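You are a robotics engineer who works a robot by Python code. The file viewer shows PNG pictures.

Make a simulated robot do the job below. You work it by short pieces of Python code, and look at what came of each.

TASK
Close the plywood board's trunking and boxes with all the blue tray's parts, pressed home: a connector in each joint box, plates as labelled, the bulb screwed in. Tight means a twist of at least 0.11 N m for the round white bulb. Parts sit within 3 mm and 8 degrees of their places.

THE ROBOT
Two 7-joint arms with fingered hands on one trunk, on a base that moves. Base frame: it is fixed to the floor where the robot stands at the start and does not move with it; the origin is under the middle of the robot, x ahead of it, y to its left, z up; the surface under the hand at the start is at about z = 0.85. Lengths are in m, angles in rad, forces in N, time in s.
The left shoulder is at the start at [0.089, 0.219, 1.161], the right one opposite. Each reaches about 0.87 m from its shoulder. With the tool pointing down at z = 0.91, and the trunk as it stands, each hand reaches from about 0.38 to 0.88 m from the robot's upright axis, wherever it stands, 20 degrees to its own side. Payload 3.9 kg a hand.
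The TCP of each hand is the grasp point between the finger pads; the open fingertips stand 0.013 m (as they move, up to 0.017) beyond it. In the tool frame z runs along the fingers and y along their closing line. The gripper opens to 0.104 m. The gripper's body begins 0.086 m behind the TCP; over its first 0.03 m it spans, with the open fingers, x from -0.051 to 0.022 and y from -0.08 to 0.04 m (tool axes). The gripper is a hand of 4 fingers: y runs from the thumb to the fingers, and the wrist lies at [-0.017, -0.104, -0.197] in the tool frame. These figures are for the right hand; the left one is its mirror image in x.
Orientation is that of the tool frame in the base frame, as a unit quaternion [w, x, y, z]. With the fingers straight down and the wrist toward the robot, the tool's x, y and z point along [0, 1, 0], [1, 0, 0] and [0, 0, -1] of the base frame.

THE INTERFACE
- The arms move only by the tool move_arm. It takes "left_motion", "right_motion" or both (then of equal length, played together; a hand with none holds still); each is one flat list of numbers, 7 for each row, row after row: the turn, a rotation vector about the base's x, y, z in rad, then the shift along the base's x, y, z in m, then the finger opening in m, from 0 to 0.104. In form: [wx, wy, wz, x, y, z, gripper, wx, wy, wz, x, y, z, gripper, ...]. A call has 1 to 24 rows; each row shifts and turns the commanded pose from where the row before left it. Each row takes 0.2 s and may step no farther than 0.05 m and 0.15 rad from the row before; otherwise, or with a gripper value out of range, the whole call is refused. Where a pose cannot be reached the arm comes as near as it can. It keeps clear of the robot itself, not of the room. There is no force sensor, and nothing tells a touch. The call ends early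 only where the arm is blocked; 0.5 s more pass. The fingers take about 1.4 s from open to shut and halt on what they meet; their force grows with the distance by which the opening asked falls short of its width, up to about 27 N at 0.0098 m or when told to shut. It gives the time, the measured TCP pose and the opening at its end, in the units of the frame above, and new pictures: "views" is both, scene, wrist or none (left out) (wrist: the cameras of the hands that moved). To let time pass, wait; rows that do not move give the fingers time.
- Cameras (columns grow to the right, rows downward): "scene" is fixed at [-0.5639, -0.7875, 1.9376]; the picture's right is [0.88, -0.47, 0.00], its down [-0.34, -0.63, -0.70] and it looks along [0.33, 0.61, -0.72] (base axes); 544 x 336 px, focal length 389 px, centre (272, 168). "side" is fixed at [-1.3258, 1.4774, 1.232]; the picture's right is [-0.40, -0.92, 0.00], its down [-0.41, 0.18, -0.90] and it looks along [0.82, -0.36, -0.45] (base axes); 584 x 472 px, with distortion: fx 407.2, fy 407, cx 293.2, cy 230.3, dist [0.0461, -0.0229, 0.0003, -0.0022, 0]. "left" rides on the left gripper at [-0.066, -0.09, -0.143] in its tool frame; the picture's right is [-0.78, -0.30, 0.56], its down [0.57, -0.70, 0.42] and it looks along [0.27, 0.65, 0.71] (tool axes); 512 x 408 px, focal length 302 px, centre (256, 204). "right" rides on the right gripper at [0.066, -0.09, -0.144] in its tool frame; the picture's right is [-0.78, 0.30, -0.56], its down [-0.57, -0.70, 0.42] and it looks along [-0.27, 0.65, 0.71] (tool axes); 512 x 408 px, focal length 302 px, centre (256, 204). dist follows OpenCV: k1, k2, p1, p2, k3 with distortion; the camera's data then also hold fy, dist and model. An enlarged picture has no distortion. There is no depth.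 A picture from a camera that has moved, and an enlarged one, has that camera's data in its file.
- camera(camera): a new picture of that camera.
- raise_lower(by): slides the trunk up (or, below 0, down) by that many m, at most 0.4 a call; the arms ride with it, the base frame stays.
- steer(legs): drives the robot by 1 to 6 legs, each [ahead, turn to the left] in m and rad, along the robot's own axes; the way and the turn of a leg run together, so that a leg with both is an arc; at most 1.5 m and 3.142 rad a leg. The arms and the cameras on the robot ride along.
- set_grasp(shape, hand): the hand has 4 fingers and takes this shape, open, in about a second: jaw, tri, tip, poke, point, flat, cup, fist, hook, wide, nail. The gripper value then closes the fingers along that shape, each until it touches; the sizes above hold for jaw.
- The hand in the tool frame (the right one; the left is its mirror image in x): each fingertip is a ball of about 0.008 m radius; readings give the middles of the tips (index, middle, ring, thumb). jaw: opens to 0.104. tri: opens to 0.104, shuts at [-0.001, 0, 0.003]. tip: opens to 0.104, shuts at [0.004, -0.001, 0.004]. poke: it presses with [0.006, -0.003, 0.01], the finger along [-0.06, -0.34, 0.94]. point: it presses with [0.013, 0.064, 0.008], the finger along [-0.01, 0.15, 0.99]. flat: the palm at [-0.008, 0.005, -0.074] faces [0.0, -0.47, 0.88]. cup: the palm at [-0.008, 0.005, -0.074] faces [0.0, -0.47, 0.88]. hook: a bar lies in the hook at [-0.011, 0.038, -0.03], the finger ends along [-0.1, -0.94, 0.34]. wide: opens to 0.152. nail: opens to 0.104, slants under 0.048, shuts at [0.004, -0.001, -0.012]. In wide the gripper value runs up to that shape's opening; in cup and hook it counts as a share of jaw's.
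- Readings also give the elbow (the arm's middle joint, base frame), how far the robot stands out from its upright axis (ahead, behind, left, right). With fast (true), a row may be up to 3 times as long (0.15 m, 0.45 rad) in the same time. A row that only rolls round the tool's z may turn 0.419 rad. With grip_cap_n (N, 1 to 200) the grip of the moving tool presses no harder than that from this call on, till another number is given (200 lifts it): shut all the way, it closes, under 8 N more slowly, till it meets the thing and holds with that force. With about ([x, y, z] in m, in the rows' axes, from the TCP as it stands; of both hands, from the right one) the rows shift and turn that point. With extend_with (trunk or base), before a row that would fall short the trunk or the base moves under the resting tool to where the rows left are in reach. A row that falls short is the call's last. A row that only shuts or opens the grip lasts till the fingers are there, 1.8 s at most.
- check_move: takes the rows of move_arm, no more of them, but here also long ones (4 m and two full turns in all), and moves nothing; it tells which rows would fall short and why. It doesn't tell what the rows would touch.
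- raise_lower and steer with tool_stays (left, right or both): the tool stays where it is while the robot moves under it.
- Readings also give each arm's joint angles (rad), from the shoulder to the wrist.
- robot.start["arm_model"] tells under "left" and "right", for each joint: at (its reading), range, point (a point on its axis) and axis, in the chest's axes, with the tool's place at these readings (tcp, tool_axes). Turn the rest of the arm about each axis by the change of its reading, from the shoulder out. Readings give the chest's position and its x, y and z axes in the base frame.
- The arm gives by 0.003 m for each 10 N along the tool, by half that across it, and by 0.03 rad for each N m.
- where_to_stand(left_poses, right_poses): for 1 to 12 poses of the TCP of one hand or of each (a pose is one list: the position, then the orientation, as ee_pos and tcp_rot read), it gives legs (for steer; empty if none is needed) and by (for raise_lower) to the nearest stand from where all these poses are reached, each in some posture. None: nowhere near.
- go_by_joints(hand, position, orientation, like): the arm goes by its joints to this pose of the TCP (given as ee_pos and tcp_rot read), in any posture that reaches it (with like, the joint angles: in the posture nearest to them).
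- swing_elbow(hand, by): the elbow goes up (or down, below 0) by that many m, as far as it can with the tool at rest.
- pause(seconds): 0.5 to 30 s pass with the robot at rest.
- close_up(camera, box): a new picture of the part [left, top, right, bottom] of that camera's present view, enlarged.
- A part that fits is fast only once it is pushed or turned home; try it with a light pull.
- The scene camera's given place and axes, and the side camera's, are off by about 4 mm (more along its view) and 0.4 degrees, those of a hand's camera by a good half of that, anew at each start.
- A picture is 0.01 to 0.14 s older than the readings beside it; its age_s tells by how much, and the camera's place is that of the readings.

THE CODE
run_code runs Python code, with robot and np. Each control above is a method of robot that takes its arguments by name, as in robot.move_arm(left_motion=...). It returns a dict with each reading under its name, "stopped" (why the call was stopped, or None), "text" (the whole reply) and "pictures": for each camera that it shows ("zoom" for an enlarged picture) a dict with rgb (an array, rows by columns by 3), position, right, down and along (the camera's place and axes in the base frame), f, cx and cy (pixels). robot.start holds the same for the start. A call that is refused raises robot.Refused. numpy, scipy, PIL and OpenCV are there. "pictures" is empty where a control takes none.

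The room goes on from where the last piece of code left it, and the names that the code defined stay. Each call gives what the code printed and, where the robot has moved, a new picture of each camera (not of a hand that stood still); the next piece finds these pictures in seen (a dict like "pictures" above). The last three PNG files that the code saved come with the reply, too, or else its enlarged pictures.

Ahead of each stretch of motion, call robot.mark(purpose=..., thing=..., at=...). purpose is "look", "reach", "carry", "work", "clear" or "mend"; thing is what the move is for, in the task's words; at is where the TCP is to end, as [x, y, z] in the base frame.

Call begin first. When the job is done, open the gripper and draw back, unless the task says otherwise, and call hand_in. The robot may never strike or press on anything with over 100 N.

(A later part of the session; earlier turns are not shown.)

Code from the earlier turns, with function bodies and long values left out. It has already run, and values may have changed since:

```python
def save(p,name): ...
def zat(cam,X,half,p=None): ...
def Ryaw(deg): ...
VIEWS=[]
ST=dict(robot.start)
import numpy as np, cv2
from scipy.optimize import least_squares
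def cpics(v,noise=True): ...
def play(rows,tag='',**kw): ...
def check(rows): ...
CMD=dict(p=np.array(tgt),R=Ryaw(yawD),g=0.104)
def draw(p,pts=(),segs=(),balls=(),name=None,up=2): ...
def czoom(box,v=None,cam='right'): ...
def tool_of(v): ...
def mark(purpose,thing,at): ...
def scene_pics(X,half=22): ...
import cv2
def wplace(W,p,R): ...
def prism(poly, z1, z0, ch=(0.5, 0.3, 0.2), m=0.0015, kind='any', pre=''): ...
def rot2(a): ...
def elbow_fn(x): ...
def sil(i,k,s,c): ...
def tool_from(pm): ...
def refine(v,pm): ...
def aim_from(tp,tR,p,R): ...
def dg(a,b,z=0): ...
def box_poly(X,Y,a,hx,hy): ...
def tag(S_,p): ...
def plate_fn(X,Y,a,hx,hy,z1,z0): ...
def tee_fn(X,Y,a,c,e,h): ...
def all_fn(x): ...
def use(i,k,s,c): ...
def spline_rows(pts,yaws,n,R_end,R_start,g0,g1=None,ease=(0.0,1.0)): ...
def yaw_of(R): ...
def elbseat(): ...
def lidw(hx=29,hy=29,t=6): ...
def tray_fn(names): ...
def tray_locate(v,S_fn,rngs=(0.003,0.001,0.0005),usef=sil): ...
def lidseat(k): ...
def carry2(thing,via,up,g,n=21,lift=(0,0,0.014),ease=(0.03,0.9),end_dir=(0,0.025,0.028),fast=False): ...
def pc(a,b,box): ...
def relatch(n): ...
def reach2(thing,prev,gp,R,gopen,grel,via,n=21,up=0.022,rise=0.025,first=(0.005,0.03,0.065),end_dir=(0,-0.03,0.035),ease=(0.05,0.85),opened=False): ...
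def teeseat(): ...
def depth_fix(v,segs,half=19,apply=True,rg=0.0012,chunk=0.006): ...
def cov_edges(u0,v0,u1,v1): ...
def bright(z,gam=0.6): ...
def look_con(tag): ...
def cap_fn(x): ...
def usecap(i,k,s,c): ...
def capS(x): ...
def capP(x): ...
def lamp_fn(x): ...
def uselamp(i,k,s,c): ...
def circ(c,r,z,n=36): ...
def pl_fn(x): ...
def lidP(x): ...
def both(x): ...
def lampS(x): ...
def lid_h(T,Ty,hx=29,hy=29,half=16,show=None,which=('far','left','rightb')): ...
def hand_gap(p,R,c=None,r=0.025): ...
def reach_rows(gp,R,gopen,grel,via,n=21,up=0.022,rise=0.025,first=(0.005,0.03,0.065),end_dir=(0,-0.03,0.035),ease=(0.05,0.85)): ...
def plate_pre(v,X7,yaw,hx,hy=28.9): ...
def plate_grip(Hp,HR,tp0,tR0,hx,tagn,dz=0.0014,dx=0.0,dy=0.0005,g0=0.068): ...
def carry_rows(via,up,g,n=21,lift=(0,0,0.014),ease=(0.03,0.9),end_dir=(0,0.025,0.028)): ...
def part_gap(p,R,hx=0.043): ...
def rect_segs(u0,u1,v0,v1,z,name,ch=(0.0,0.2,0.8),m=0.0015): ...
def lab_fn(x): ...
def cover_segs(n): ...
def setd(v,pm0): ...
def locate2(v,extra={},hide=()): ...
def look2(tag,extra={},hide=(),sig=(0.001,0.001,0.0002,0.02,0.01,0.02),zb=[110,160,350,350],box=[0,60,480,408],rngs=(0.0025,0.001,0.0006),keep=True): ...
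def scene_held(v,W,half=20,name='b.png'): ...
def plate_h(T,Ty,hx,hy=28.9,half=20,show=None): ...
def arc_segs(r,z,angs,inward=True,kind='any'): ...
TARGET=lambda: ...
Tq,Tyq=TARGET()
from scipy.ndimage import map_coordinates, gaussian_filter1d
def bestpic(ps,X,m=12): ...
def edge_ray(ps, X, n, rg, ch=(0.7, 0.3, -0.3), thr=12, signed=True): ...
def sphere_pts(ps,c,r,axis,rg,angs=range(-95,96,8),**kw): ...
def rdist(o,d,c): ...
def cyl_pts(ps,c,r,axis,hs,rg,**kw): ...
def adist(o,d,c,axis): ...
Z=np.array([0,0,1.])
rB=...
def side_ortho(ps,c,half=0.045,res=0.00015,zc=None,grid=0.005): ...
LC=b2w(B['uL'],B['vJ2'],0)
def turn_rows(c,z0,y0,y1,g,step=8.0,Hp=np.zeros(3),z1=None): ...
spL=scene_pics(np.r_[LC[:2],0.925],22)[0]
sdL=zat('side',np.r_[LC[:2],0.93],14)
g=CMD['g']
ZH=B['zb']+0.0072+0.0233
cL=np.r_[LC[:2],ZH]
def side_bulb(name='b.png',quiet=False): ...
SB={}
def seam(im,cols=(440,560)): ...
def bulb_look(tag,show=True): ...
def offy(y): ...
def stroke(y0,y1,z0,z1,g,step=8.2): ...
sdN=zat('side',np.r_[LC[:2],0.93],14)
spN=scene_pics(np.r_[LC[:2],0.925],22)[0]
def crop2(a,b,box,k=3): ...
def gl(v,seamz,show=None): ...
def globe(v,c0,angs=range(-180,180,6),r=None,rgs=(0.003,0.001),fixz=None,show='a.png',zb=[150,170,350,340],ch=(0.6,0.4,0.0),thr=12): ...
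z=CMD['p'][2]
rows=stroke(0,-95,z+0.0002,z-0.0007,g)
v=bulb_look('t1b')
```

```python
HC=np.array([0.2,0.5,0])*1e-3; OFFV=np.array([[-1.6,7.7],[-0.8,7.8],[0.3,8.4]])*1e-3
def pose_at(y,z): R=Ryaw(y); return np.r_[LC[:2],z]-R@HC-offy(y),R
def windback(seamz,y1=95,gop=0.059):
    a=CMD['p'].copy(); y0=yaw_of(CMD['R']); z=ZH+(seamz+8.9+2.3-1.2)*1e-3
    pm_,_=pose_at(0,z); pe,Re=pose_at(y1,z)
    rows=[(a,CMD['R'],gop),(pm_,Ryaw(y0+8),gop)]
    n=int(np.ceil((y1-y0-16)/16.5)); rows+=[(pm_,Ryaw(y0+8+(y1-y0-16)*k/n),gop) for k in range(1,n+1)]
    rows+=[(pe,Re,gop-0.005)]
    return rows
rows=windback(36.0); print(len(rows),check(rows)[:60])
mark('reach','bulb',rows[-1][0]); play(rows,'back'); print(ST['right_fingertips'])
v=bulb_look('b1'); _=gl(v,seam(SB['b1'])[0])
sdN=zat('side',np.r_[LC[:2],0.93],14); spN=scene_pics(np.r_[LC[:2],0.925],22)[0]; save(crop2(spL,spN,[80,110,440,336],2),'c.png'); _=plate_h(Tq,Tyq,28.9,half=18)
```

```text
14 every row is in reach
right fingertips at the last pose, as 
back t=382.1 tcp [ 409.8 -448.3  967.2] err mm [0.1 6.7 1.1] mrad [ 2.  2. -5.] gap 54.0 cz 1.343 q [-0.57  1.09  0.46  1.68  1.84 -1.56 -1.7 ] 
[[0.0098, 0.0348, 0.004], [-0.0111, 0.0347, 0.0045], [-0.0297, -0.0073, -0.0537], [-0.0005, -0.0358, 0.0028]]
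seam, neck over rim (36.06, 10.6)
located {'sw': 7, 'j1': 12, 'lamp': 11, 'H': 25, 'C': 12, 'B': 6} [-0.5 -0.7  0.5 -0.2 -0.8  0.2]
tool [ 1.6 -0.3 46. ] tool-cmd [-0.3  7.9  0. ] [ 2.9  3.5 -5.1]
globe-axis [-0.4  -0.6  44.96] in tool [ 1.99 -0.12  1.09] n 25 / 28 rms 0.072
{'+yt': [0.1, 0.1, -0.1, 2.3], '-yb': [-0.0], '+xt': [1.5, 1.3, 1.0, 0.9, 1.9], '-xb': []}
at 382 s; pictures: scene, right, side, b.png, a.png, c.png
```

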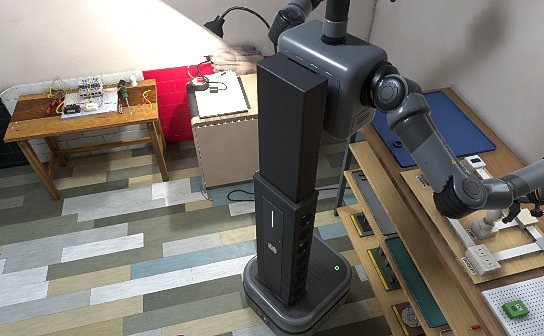

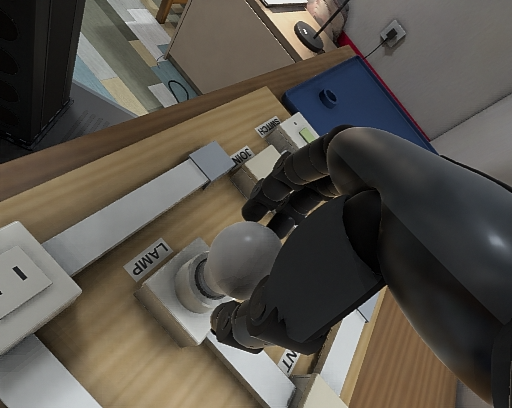

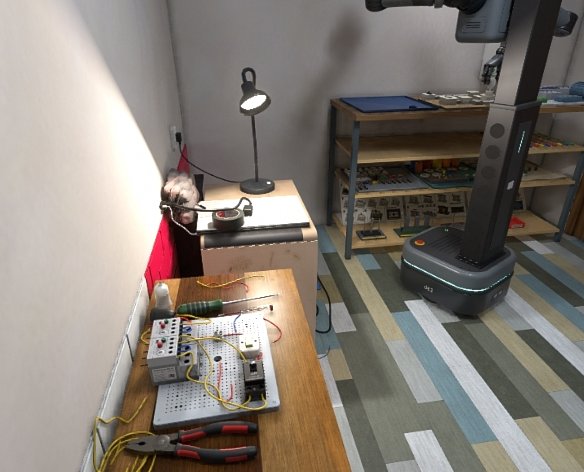

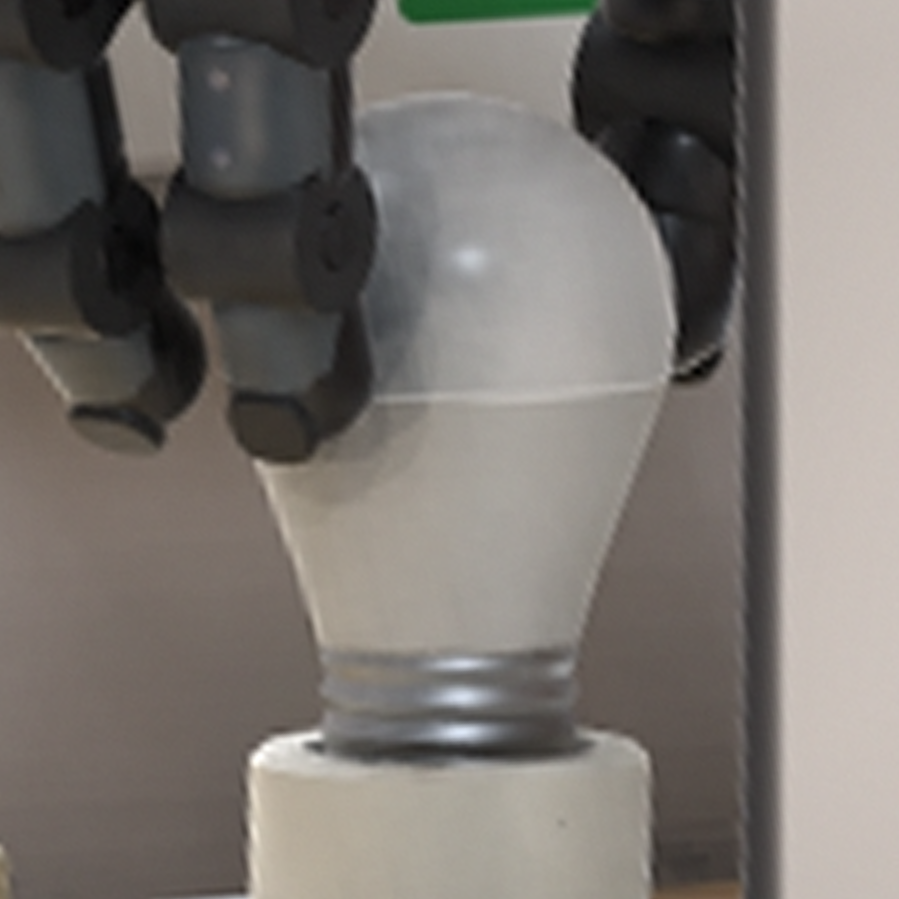

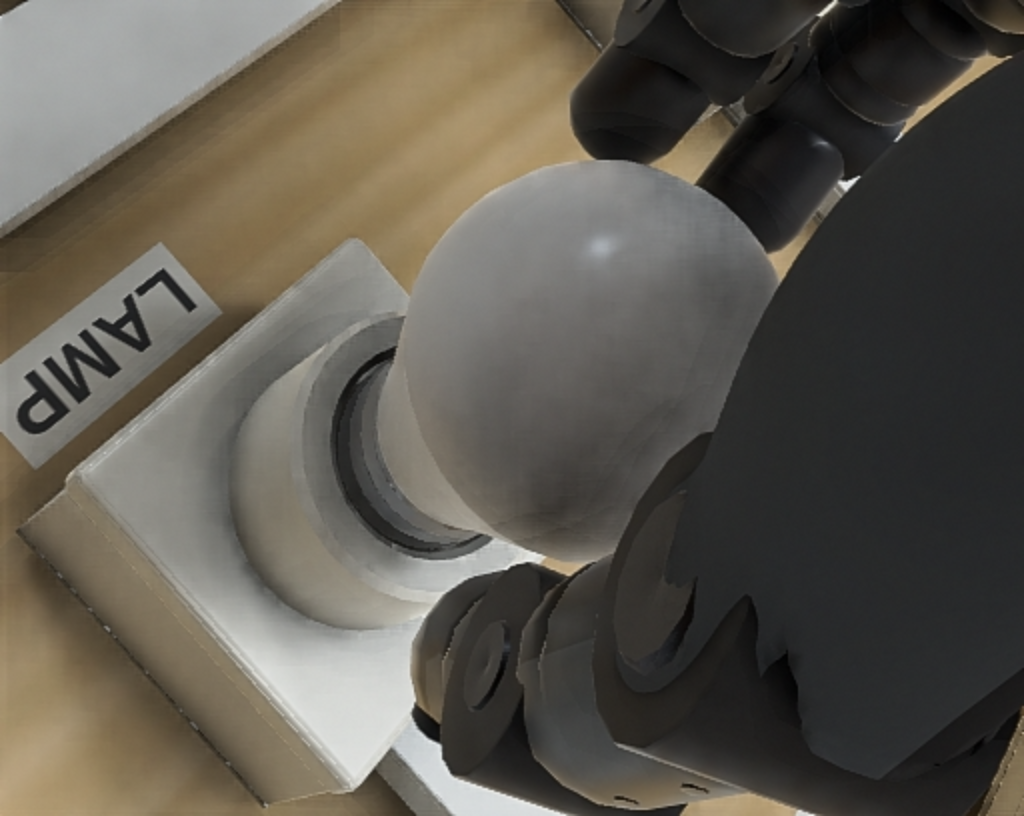

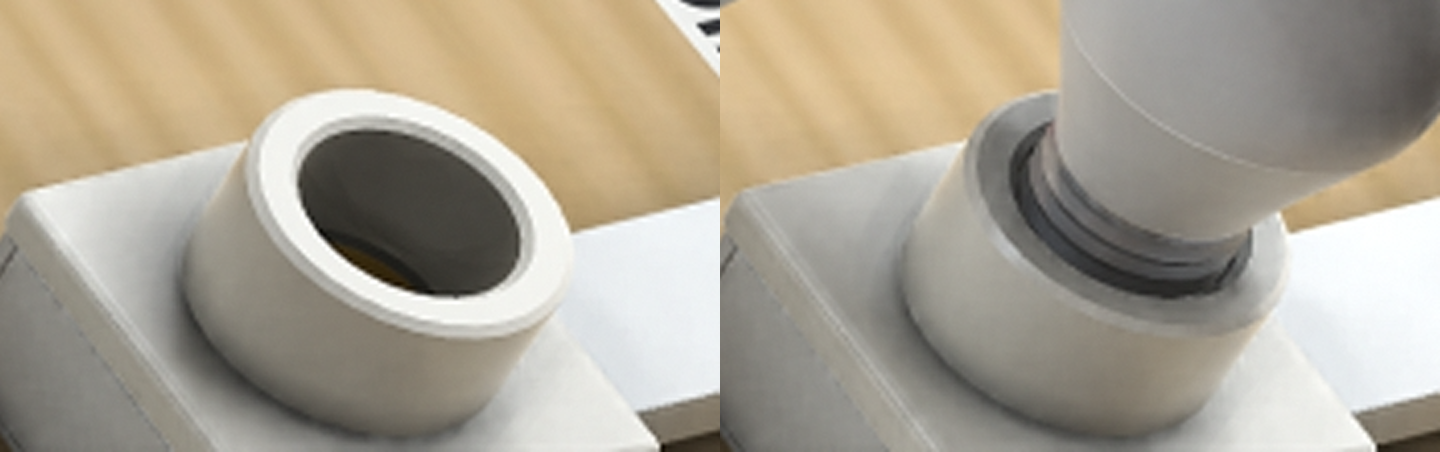

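```python
HC=np.array([0.1,0.4,0])*1e-3
def regrip_turn(v,seamz,tag,y1=-95,cap=10,feed=True):
    c,Hc=gl(v,seamz); tp,tR=tool_of(v); y0=yaw_of(CMD['R'])
    d=tR@(Hc-np.array([-0.0001,0.0003,0.0024]))*0.85; a=CMD['p']+d; print('shift',np.round(d*1e3,1))
    z0=a[2]-0.0004; z1=z0-0.0036*(y0-y1)/360
    rows=stroke(y0,y1,z0,z1,0.030,step=8.4); e=a-pose_at(y0,a[2])[0]
    rows=[(r[0]+e*max(0,1-(k+1)/3),r[1],r[2]) for k,r in enumerate(rows)]
    mark('work','bulb',rows[-1][0])
    play([(a,CMD['R'],0.048),(a,CMD['R'],0.030)],'grip',grip_cap_n=cap); print(ST['right_fingertips'])
    play(rows,'turn'); print(ST['right_fingertips'])
    v=bulb_look(tag); s=seam(SB[tag])[0]; gl(v,s); print('sank',round(seamz-s,2),'of',round(3.6*(y0-y1)/360,2)); return v,s
v,sz=regrip_turn(v,36.06,'t2')
```

```text
globe-axis [-0.4  -0.6  44.96] in tool [ 1.99 -0.12  1.09] n 25 / 28 rms 0.072
shift [-1.7 -0.5  1.1]
grip t=383.6 tcp [ 407.8 -448.3  966.8] err mm [-0.1  7.2 -0.4] mrad [ -0.   2. -11.] gap 38.4 cz 1.343 q [-0.58  1.09  0.46  1.68  1.84 -1.56 -1.69] 
[[0.0086, 0.0263, 0.0037], [-0.0111, 0.0257, 0.0041], [-0.0293, -0.0068, -0.0587], [-0.0001, -0.0281, 0.0021]]
turn t=388.8 tcp [ 406.3 -448.2  966.6] err mm [-1.2  6.6  1.7] mrad [ 4. -2. -9.] gap 37.4 cz 1.341 q [-0.33  0.21  0.32  2.07 -0.35 -1.82  1.49] 
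[[0.0086, 0.0263, 0.0037], [-0.0111, 0.0257, 0.0041], [-0.0301, -0.0038, -0.064], [0.0001, -0.0275, 0.0025]]
seam, neck over rim (34.17, 8.7)
located {'lamp': 4, 'H': 9, 'C': 16, 'B': 16} [ 0.8 -0.   0.3 -0.6  0.8  1.4]
tool [-0.8  0.5 46. ] tool-cmd [-0.4  8.5  1.2] [ 1.7 -4.4 -8.6]
globe-axis [-1.98  0.68 43.07] in tool [-1.21 -0.04  2.91] n 25 / 25 rms 0.064
sank 1.89 of 1.9
at 389 s; pictures: scene, right, side, b.png, a.png
```

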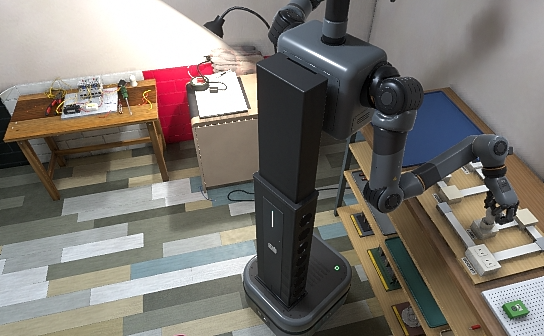

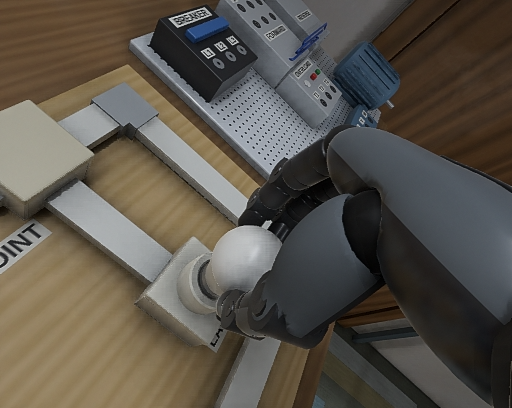

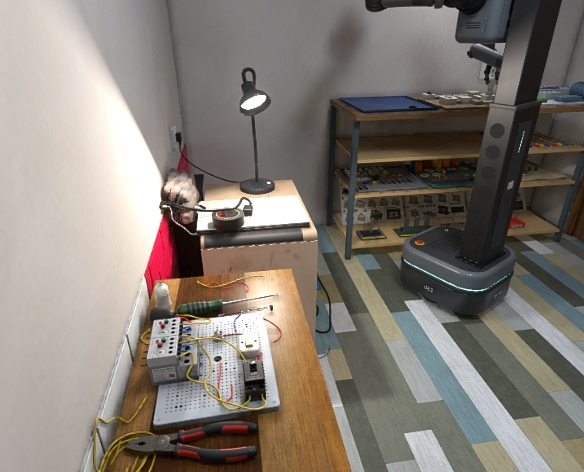

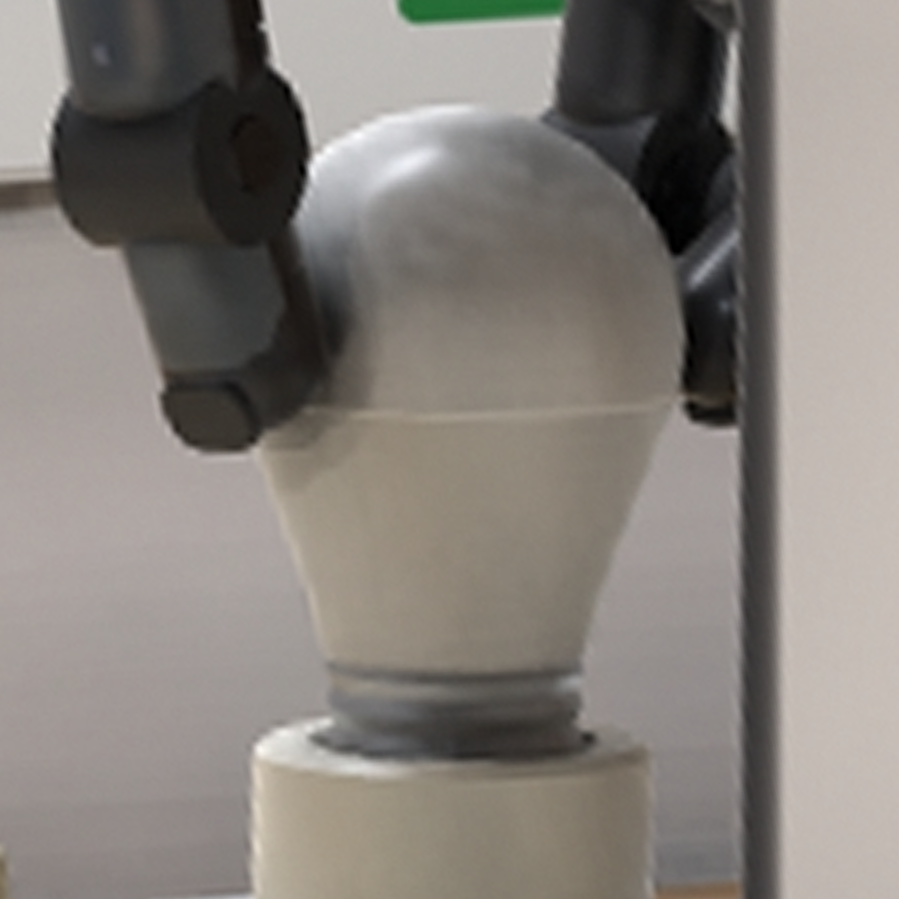

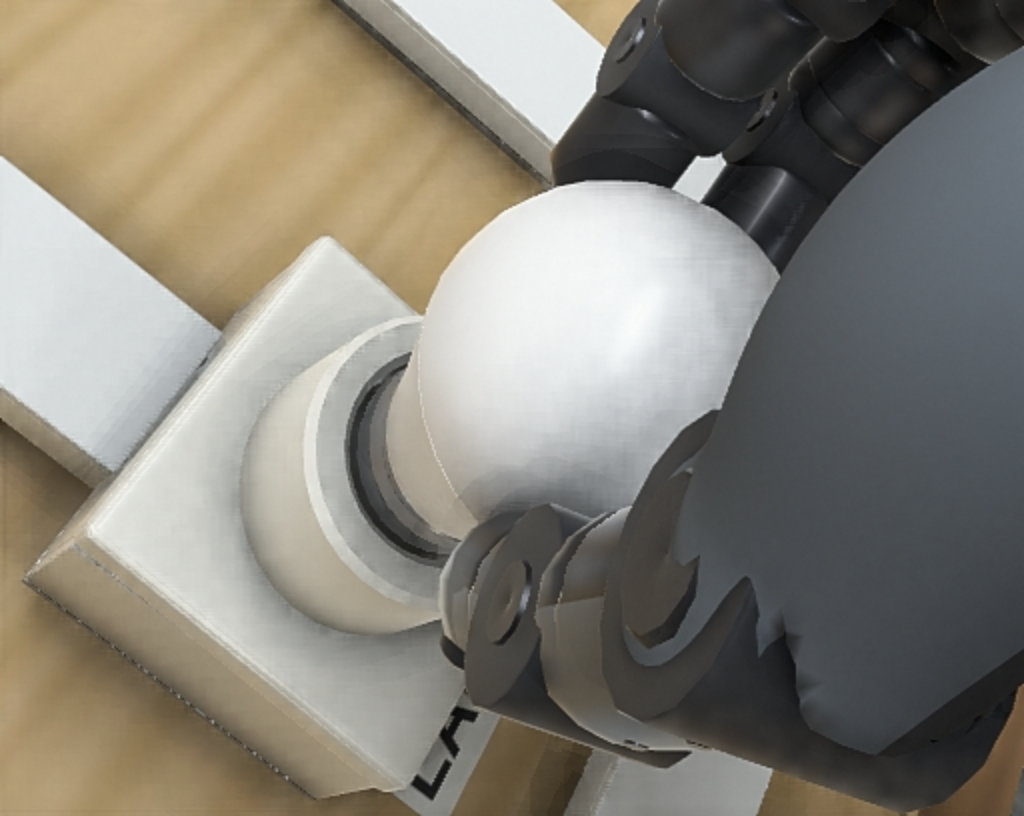

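```python
sdN=zat('side',np.r_[LC[:2],0.93],14); spN=scene_pics(np.r_[LC[:2],0.925],22)[0]
save(crop2(sdL,sdN,[130,260,380,460]),'a.png')
sp2=plate_h(Tq,Tyq,28.9,half=18,show='b.png')
```

```text
{'+yt': [1.0, 1.4, 2.0], '-yb': [-0.1, 0.3, 0.5, 0.6, 0.9], '+xt': [1.7, 1.6, 1.3, 1.4, -3.9], '-xb': [0.4]}
at 389 s; pictures: a.png, b.png
```

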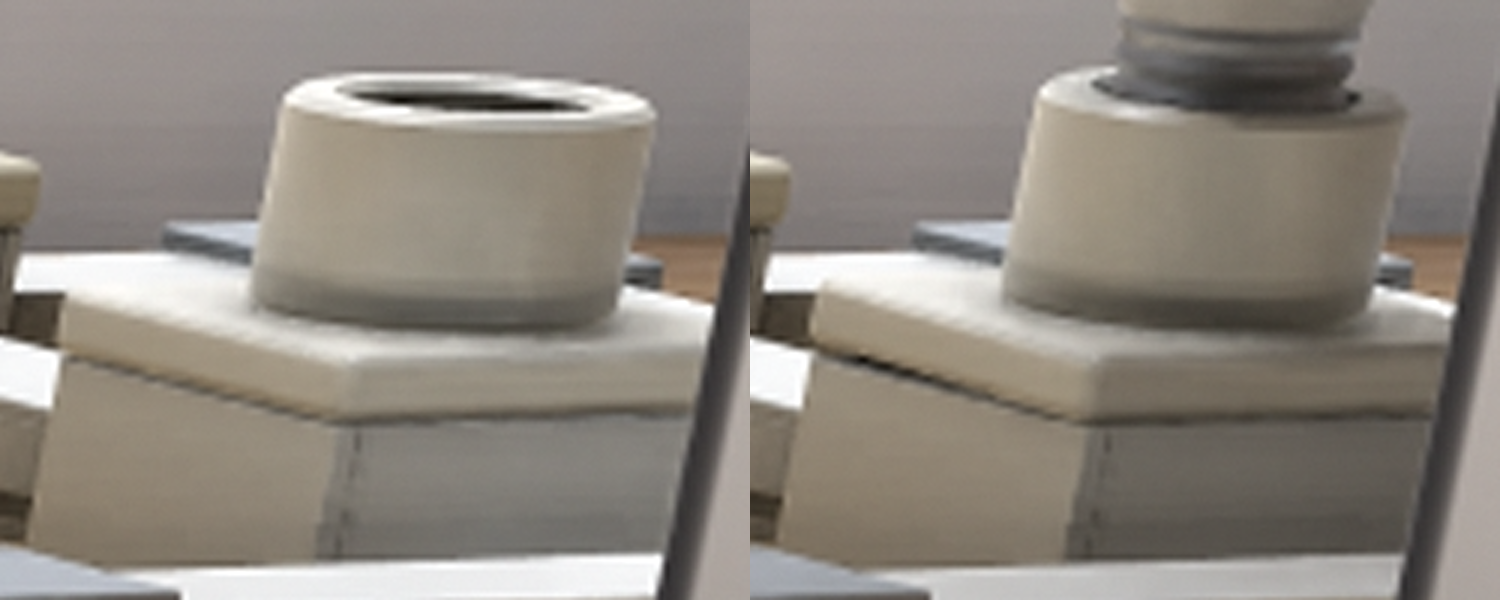

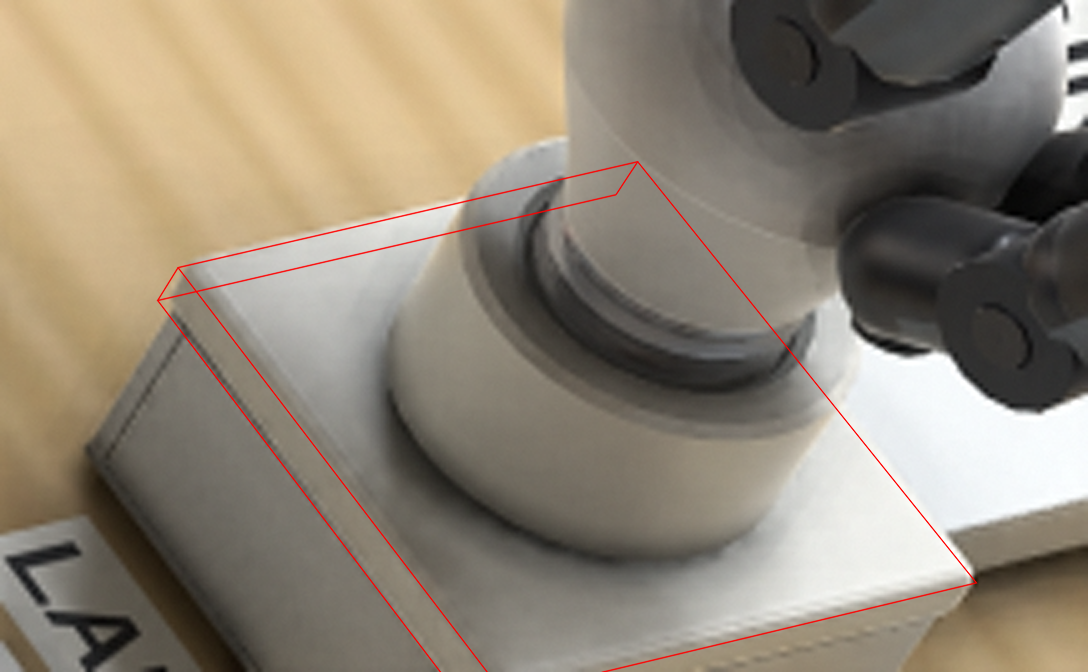

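```python
def windback(seamz,y1=95,gop=0.059):
    a=CMD['p'].copy(); y0=yaw_of(CMD['R']); z=ZH+(seamz+8.9+2.8-0.3)*1e-3
    pm_,_=pose_at(0,z); Re=Ryaw(y1); pe=np.r_[LC[:2],z]-Re@np.array([-0.0003,0.0003,0])-[0.0001,0.0084,0]
    rows=[(a,CMD['R'],gop),(pm_,Ryaw(y0+8),gop)]
    n=int(np.ceil((y1-y0-16)/16.5)); rows+=[(pm_,Ryaw(y0+8+(y1-y0-16)*k/n),gop) for k in range(1,n+1)]
    rows+=[(pe,Re,gop-0.005)]
    mark('reach','bulb',pe); play(rows,'back')
def plate_check():
    sdN=zat('side',np.r_[LC[:2],0.93],14); save(crop2(sdL,sdN,[130,260,380,460]),'c.png'); return plate_h(Tq,Tyq,28.9,half=18)
windback(33.7)
v=bulb_look('b2'); sz=seam(SB['b2'])[0]; _=gl(v,sz); _=plate_check()
```

```text
back t=393.2 tcp [ 405.1 -449.   967.4] err mm [-2.4  6.5  2.2] mrad [-2.  2. -5.] gap 53.2 cz 1.341 q [-0.58  1.07  0.47  1.69  1.82 -1.58 -1.69] 
seam, neck over rim (35.38, 9.9)
located {'sw': 12, 'j1': 11, 'lamp': 11, 'H': 27, 'C': 13, 'B': 6} [ 0.7 -0.1 -0.2  0.3 -0.2  0.8]
tool [-2.6 -0.7 45.4] tool-cmd [-2.2  8.   0.3] [-1.   2.5 -5.1]
globe-axis [-0.43 -0.71 44.28] in tool [-2.15 -0.18  1.15] n 20 / 22 rms 0.08
{'+yt': [1.1, -0.0, 0.1], '-yb': [-0.1, 1.4, 1.5, 0.5, 0.5], '+xt': [2.8, 2.6, 2.3, -1.8, 1.3], '-xb': [0.9]}
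at 393 s; pictures: scene, right, side, b.png, a.png, c.png
```

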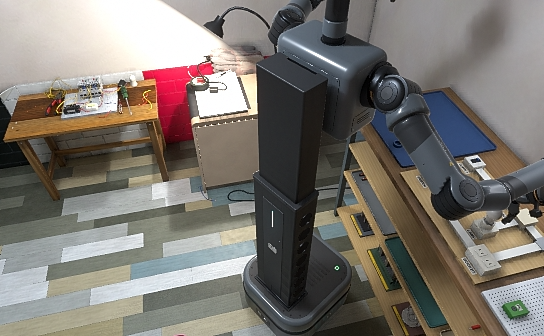

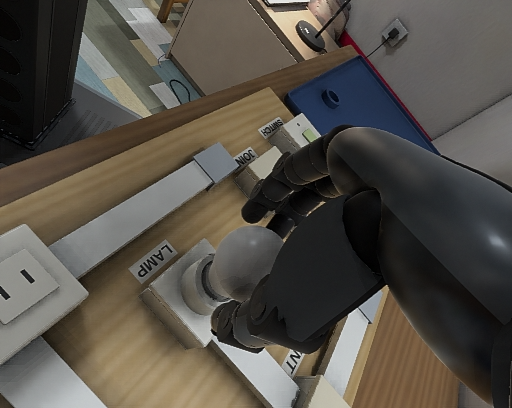

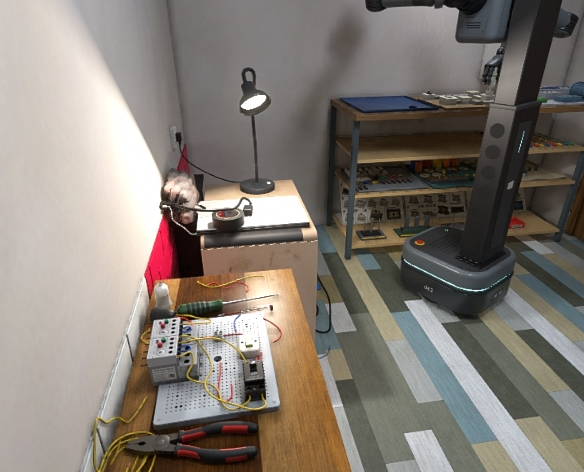

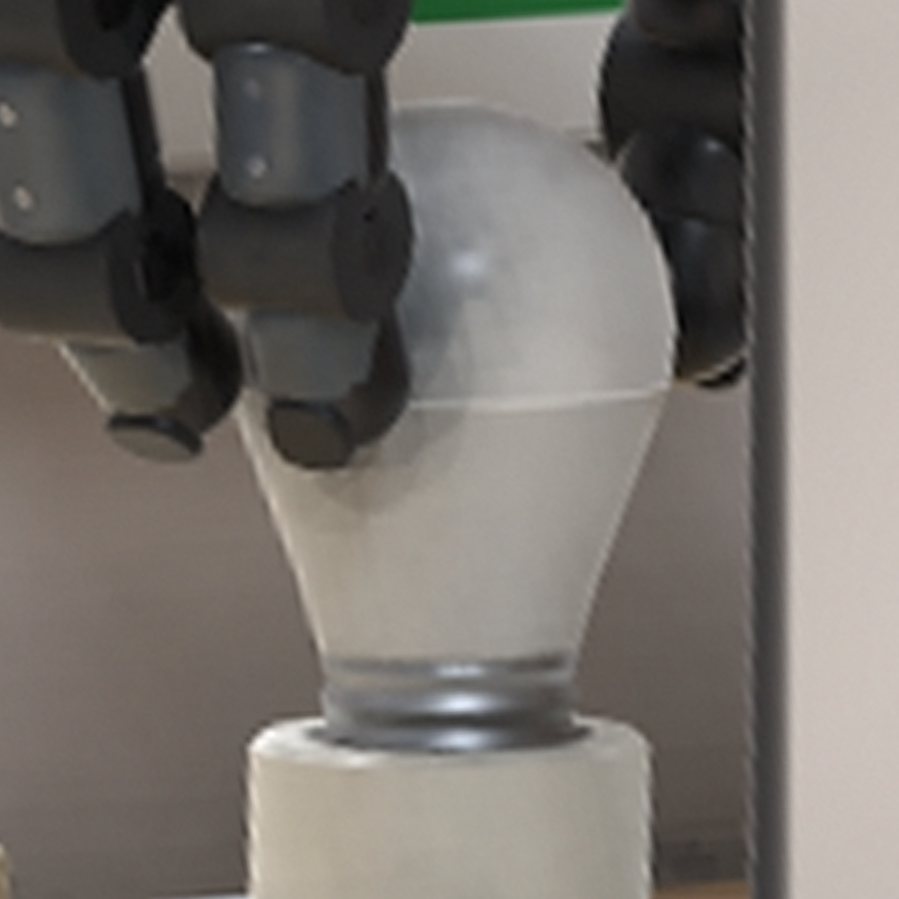

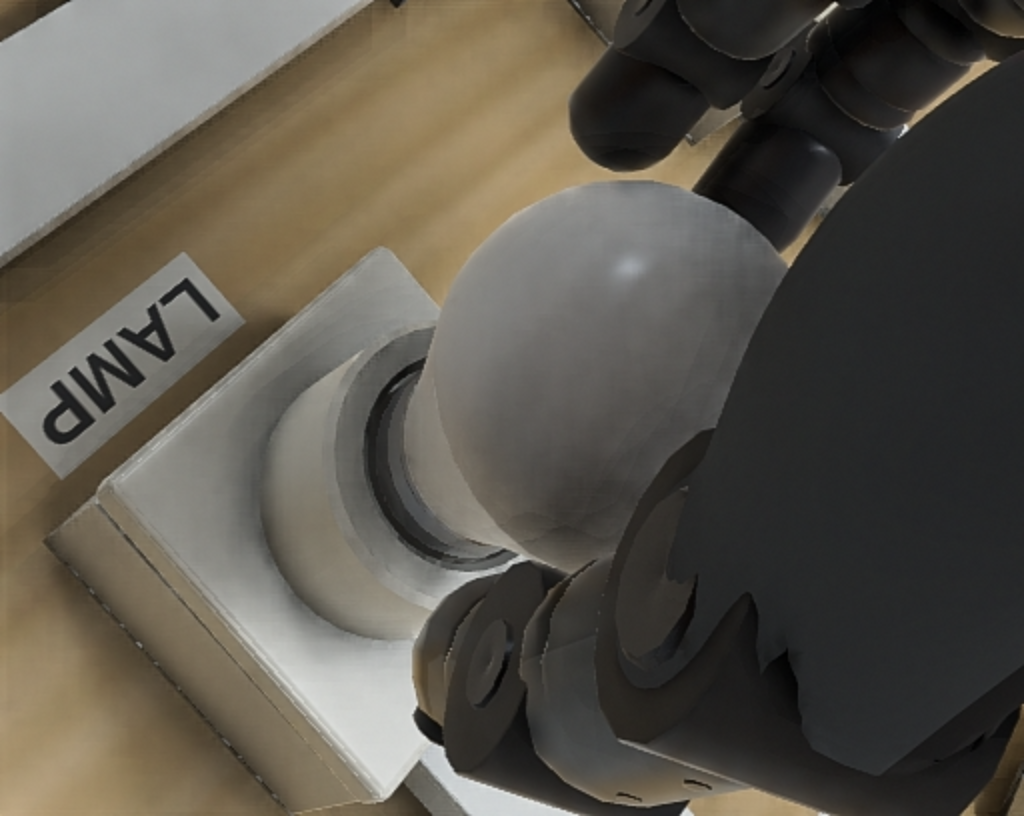

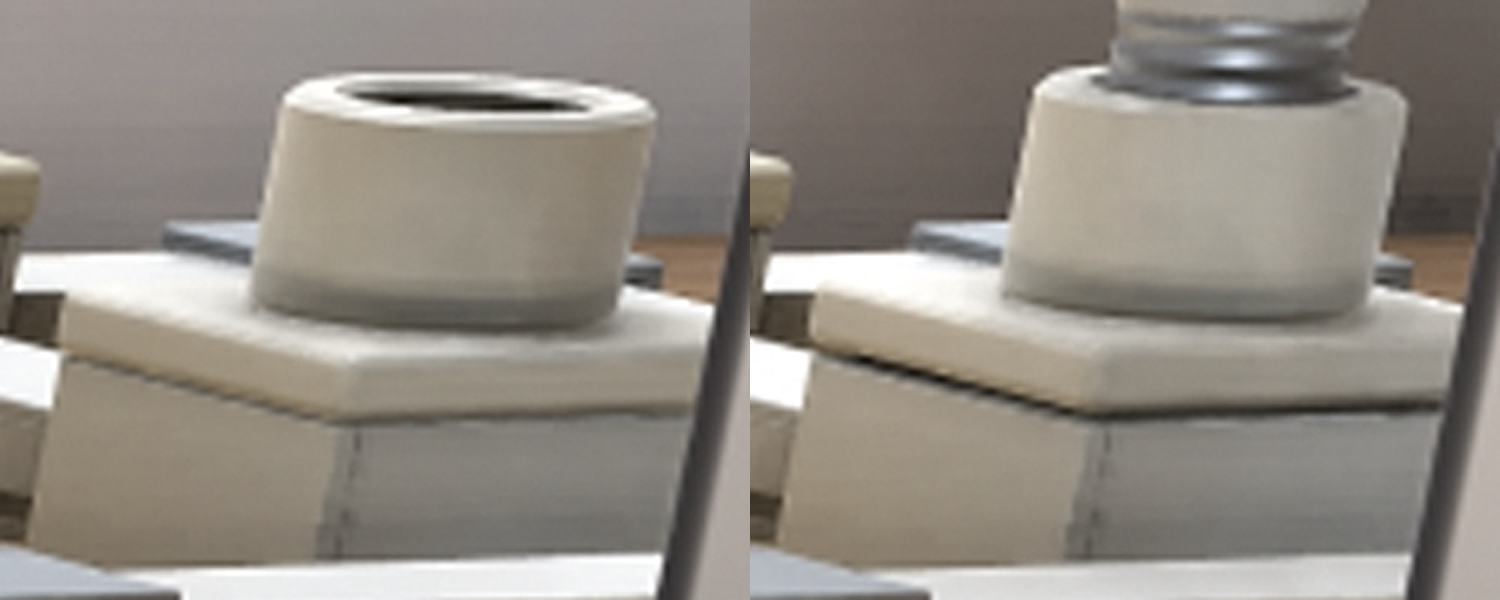

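```python
def rim(im):
    out=[]
    for c0,c1 in ((272,296),(606,630)):
        gcol=im[:,c0:c1].astype(np.float32).mean(axis=(1,2)); d=gaussian_filter1d(gcol,3,order=1); k=np.argmax(d[700:760])+700
        out.append(k+0.5*(d[k-1]-d[k+1])/(d[k-1]-2*d[k]+d[k+1]))
    return np.array(out)
R0_=rim(SB['hover'])
def depth(tag):
    lift=(R0_-rim(SB[tag]))*0.1; s=seam(SB[tag])[0]; print(tag,'seam',s,'rim lift',np.round(lift,2),'seam over holder',round(s-lift.mean(),2)); return s,s-lift.mean()
for k in SB:
    if k!='hover': depth(k)
def regrip(v,seamz,tag,cap=10):
    c,Hc=gl(v,seamz); tp,tR=tool_of(v)
    d=tR@(Hc-np.array([-0.0004,0.0002,0.0036]))*np.array([0.8,0.8,1]); a=CMD['p']+d; print('shift',np.round(d*1e3,1))
    mark('reach','bulb',a)
    play([(a,CMD['R'],0.048),(a,CMD['R'],0.030)],'grip',grip_cap_n=cap); print(ST['right_fingertips'])
    v=bulb_look(tag); s,_=depth(tag); c,Hc=gl(v,s); return v,s,c,Hc
v,sz,c,Hc=regrip(v,sz,'g3')
```

```text
in seam 38.64 rim lift [-0.01 -0.01] seam over holder 38.65
in2 seam 37.82 rim lift [-0.03 -0.02] seam over holder 37.85
t1a seam 37.01 rim lift [-0.03 -0.13] seam over holder 37.09
t1b seam 36.0 rim lift [-0.04  2.21] seam over holder 34.92
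b1 seam 36.06 rim lift [-0.04 -0.25] seam over holder 36.21
t2 seam 34.17 rim lift [0.69 2.  ] seam over holder 32.83
b2 seam 35.38 rim lift [1.27 0.99] seam over holder 34.25
globe-axis [-0.43 -0.71 44.28] in tool [-2.15 -0.18  1.15] n 20 / 22 rms 0.08
shift [ 1.4 -0.2  2.4]
grip t=394.5 tcp [ 408.  -447.6  968.1] err mm [-0.9  8.1  0.4] mrad [-4.  2. -7.] gap 39.4 cz 1.341 q [-0.57  1.07  0.48  1.69  1.82 -1.58 -1.68] 
[[0.0089, 0.0273, 0.0036], [-0.0108, 0.0279, 0.0031], [-0.0304, -0.0066, -0.0592], [0.0001, -0.0266, 0.0034]]
seam, neck over rim (35.38, 9.9)
located {'sw': 13, 'j1': 9, 'lamp': 11, 'H': 24, 'C': 11, 'B': 6} [-0.5 -0.   0.3 -0.2 -0.9  0.5]
tool [-0.7 -0.5 46.9] tool-cmd [-1.8  8.4 -0.6] [-2.1  3.7 -7.5]
g3 seam 35.38 rim lift [1.37 1.19] seam over holder 34.1
globe-axis [-2.400e-01 -1.000e-02  4.428e+01] in tool [-0.52  0.48  2.63] n 25 / 26 rms 0.067
at 394 s; pictures: scene, right, side, b.png, a.png
```

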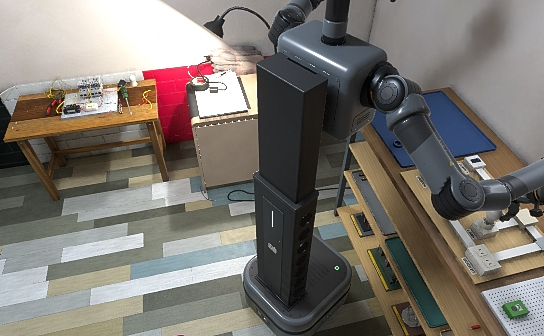

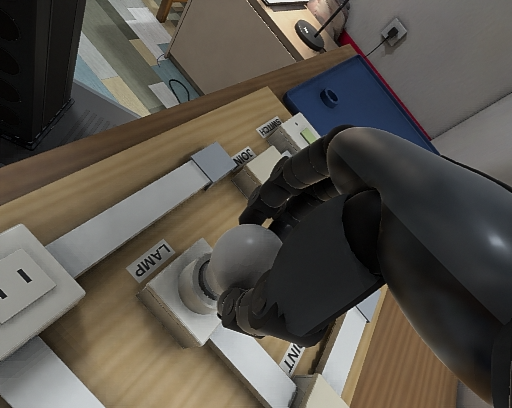

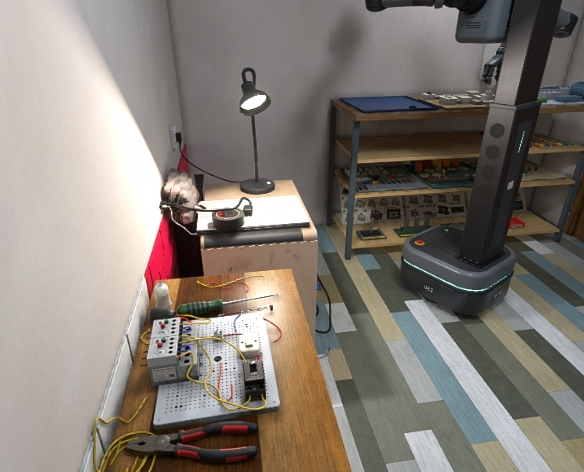

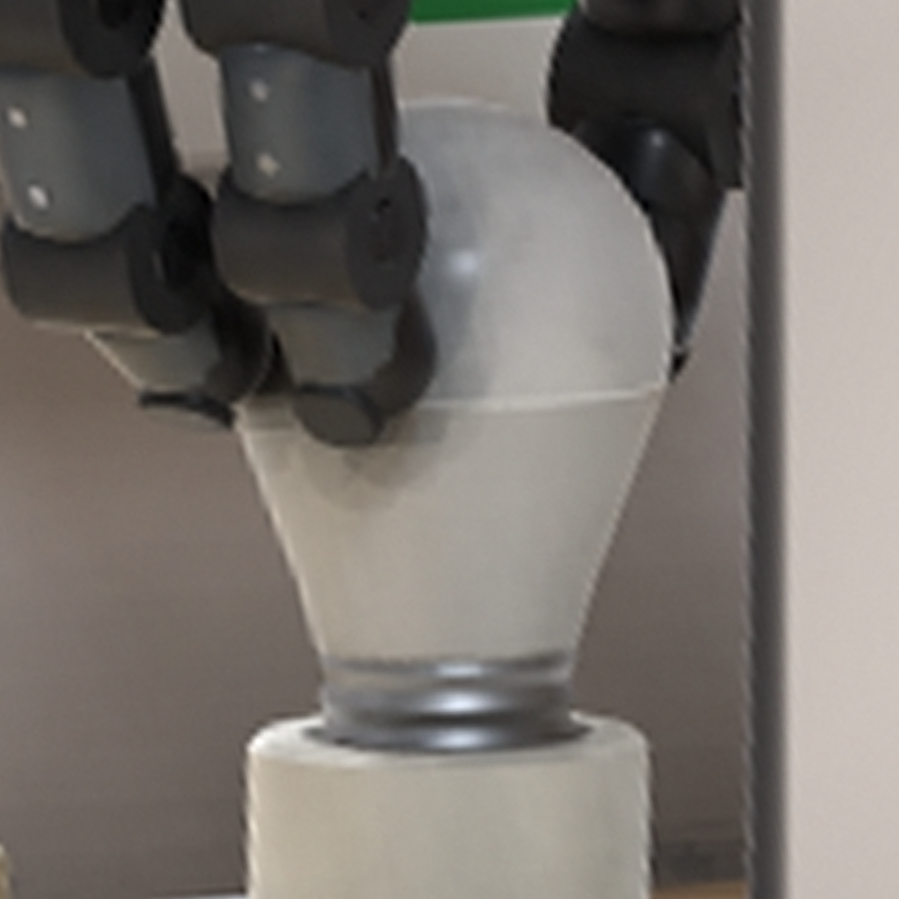

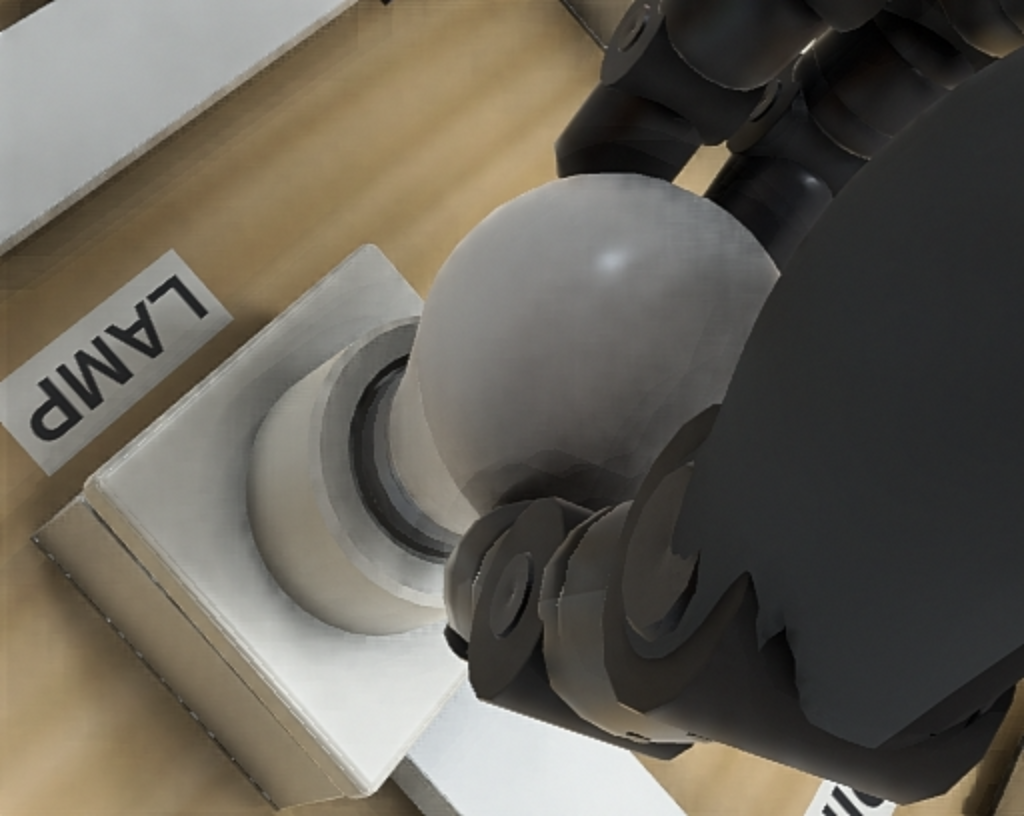

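```python
OFFY=[95,0,-95]; OFFV=np.array([[-1.8,8.2],[-0.8,7.8],[0.0,8.7]])*1e-3
def turn(Hc,seamz,tag,y1=-95,push=0.0025,feed=0.0036,step=8.4):
    global HC
    HC=np.r_[Hc[:2],0]; a=CMD['p'].copy(); y0=yaw_of(CMD['R'])
    z0=ZH+(seamz+8.9)*1e-3+Hc[2]-0.0011-push; z1=z0-feed*(y0-y1)/360
    rows=stroke(y0,y1,z0,z1,0.030,step=step); e=a-pose_at(y0,z0)[0]; print('blend',np.round(e*1e3,1))
    rows=[(r[0]+e*max(0,1-(k+1)/2),r[1],r[2]) for k,r in enumerate(rows)]
    mark('work','bulb',rows[-1][0]); play(rows,'turn'); print(ST['right_fingertips'])
    v=bulb_look(tag); s,_=depth(tag); c,H=gl(v,s); return v,s,c,H
v,sz,c,Hc=turn(Hc,sz,'t3'); _=plate_check()
```

```text
blend [-0.3 -0.2  4.2]
turn t=399.5 tcp [ 409.5 -447.3  963.7] err mm [1.1 7.8 2.2] mrad [ -0.  -8. -13.] gap 37.3 cz 1.341 q [-0.33  0.22  0.32  2.07 -0.34 -1.82  1.5 ] 
[[0.0089, 0.0261, 0.0039], [-0.0112, 0.0267, 0.0042], [-0.0295, -0.0039, -0.0649], [-0.0006, -0.0276, 0.0037]]
seam, neck over rim (32.17, 6.4)
located {'lamp': 3, 'H': 10, 'C': 14, 'B': 21} [ 1.1 -0.1 -0.5 -0.1  0.7  0.3]
tool [ 1.6  0.6 43.9] tool-cmd [1.  8.8 2.5] [ 0.3 -7.7 -9.4]
t3 seam 32.17 rim lift [-0.05  2.88] seam over holder 30.75
globe-axis [ 0.13  0.28 41.07] in tool [-1.45  0.41  2.79] n 24 / 25 rms 0.063
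{'+yt': [0.2, 0.0, 0.5], '-yb': [-0.3, -0.1, 0.1, 0.3, 0.5], '+xt': [0.8, 0.6, 0.3, 0.2, -3.7, 2.7], '-xb': [4.5]}
at 399 s; pictures: scene, right, side, b.png, a.png, c.png
```

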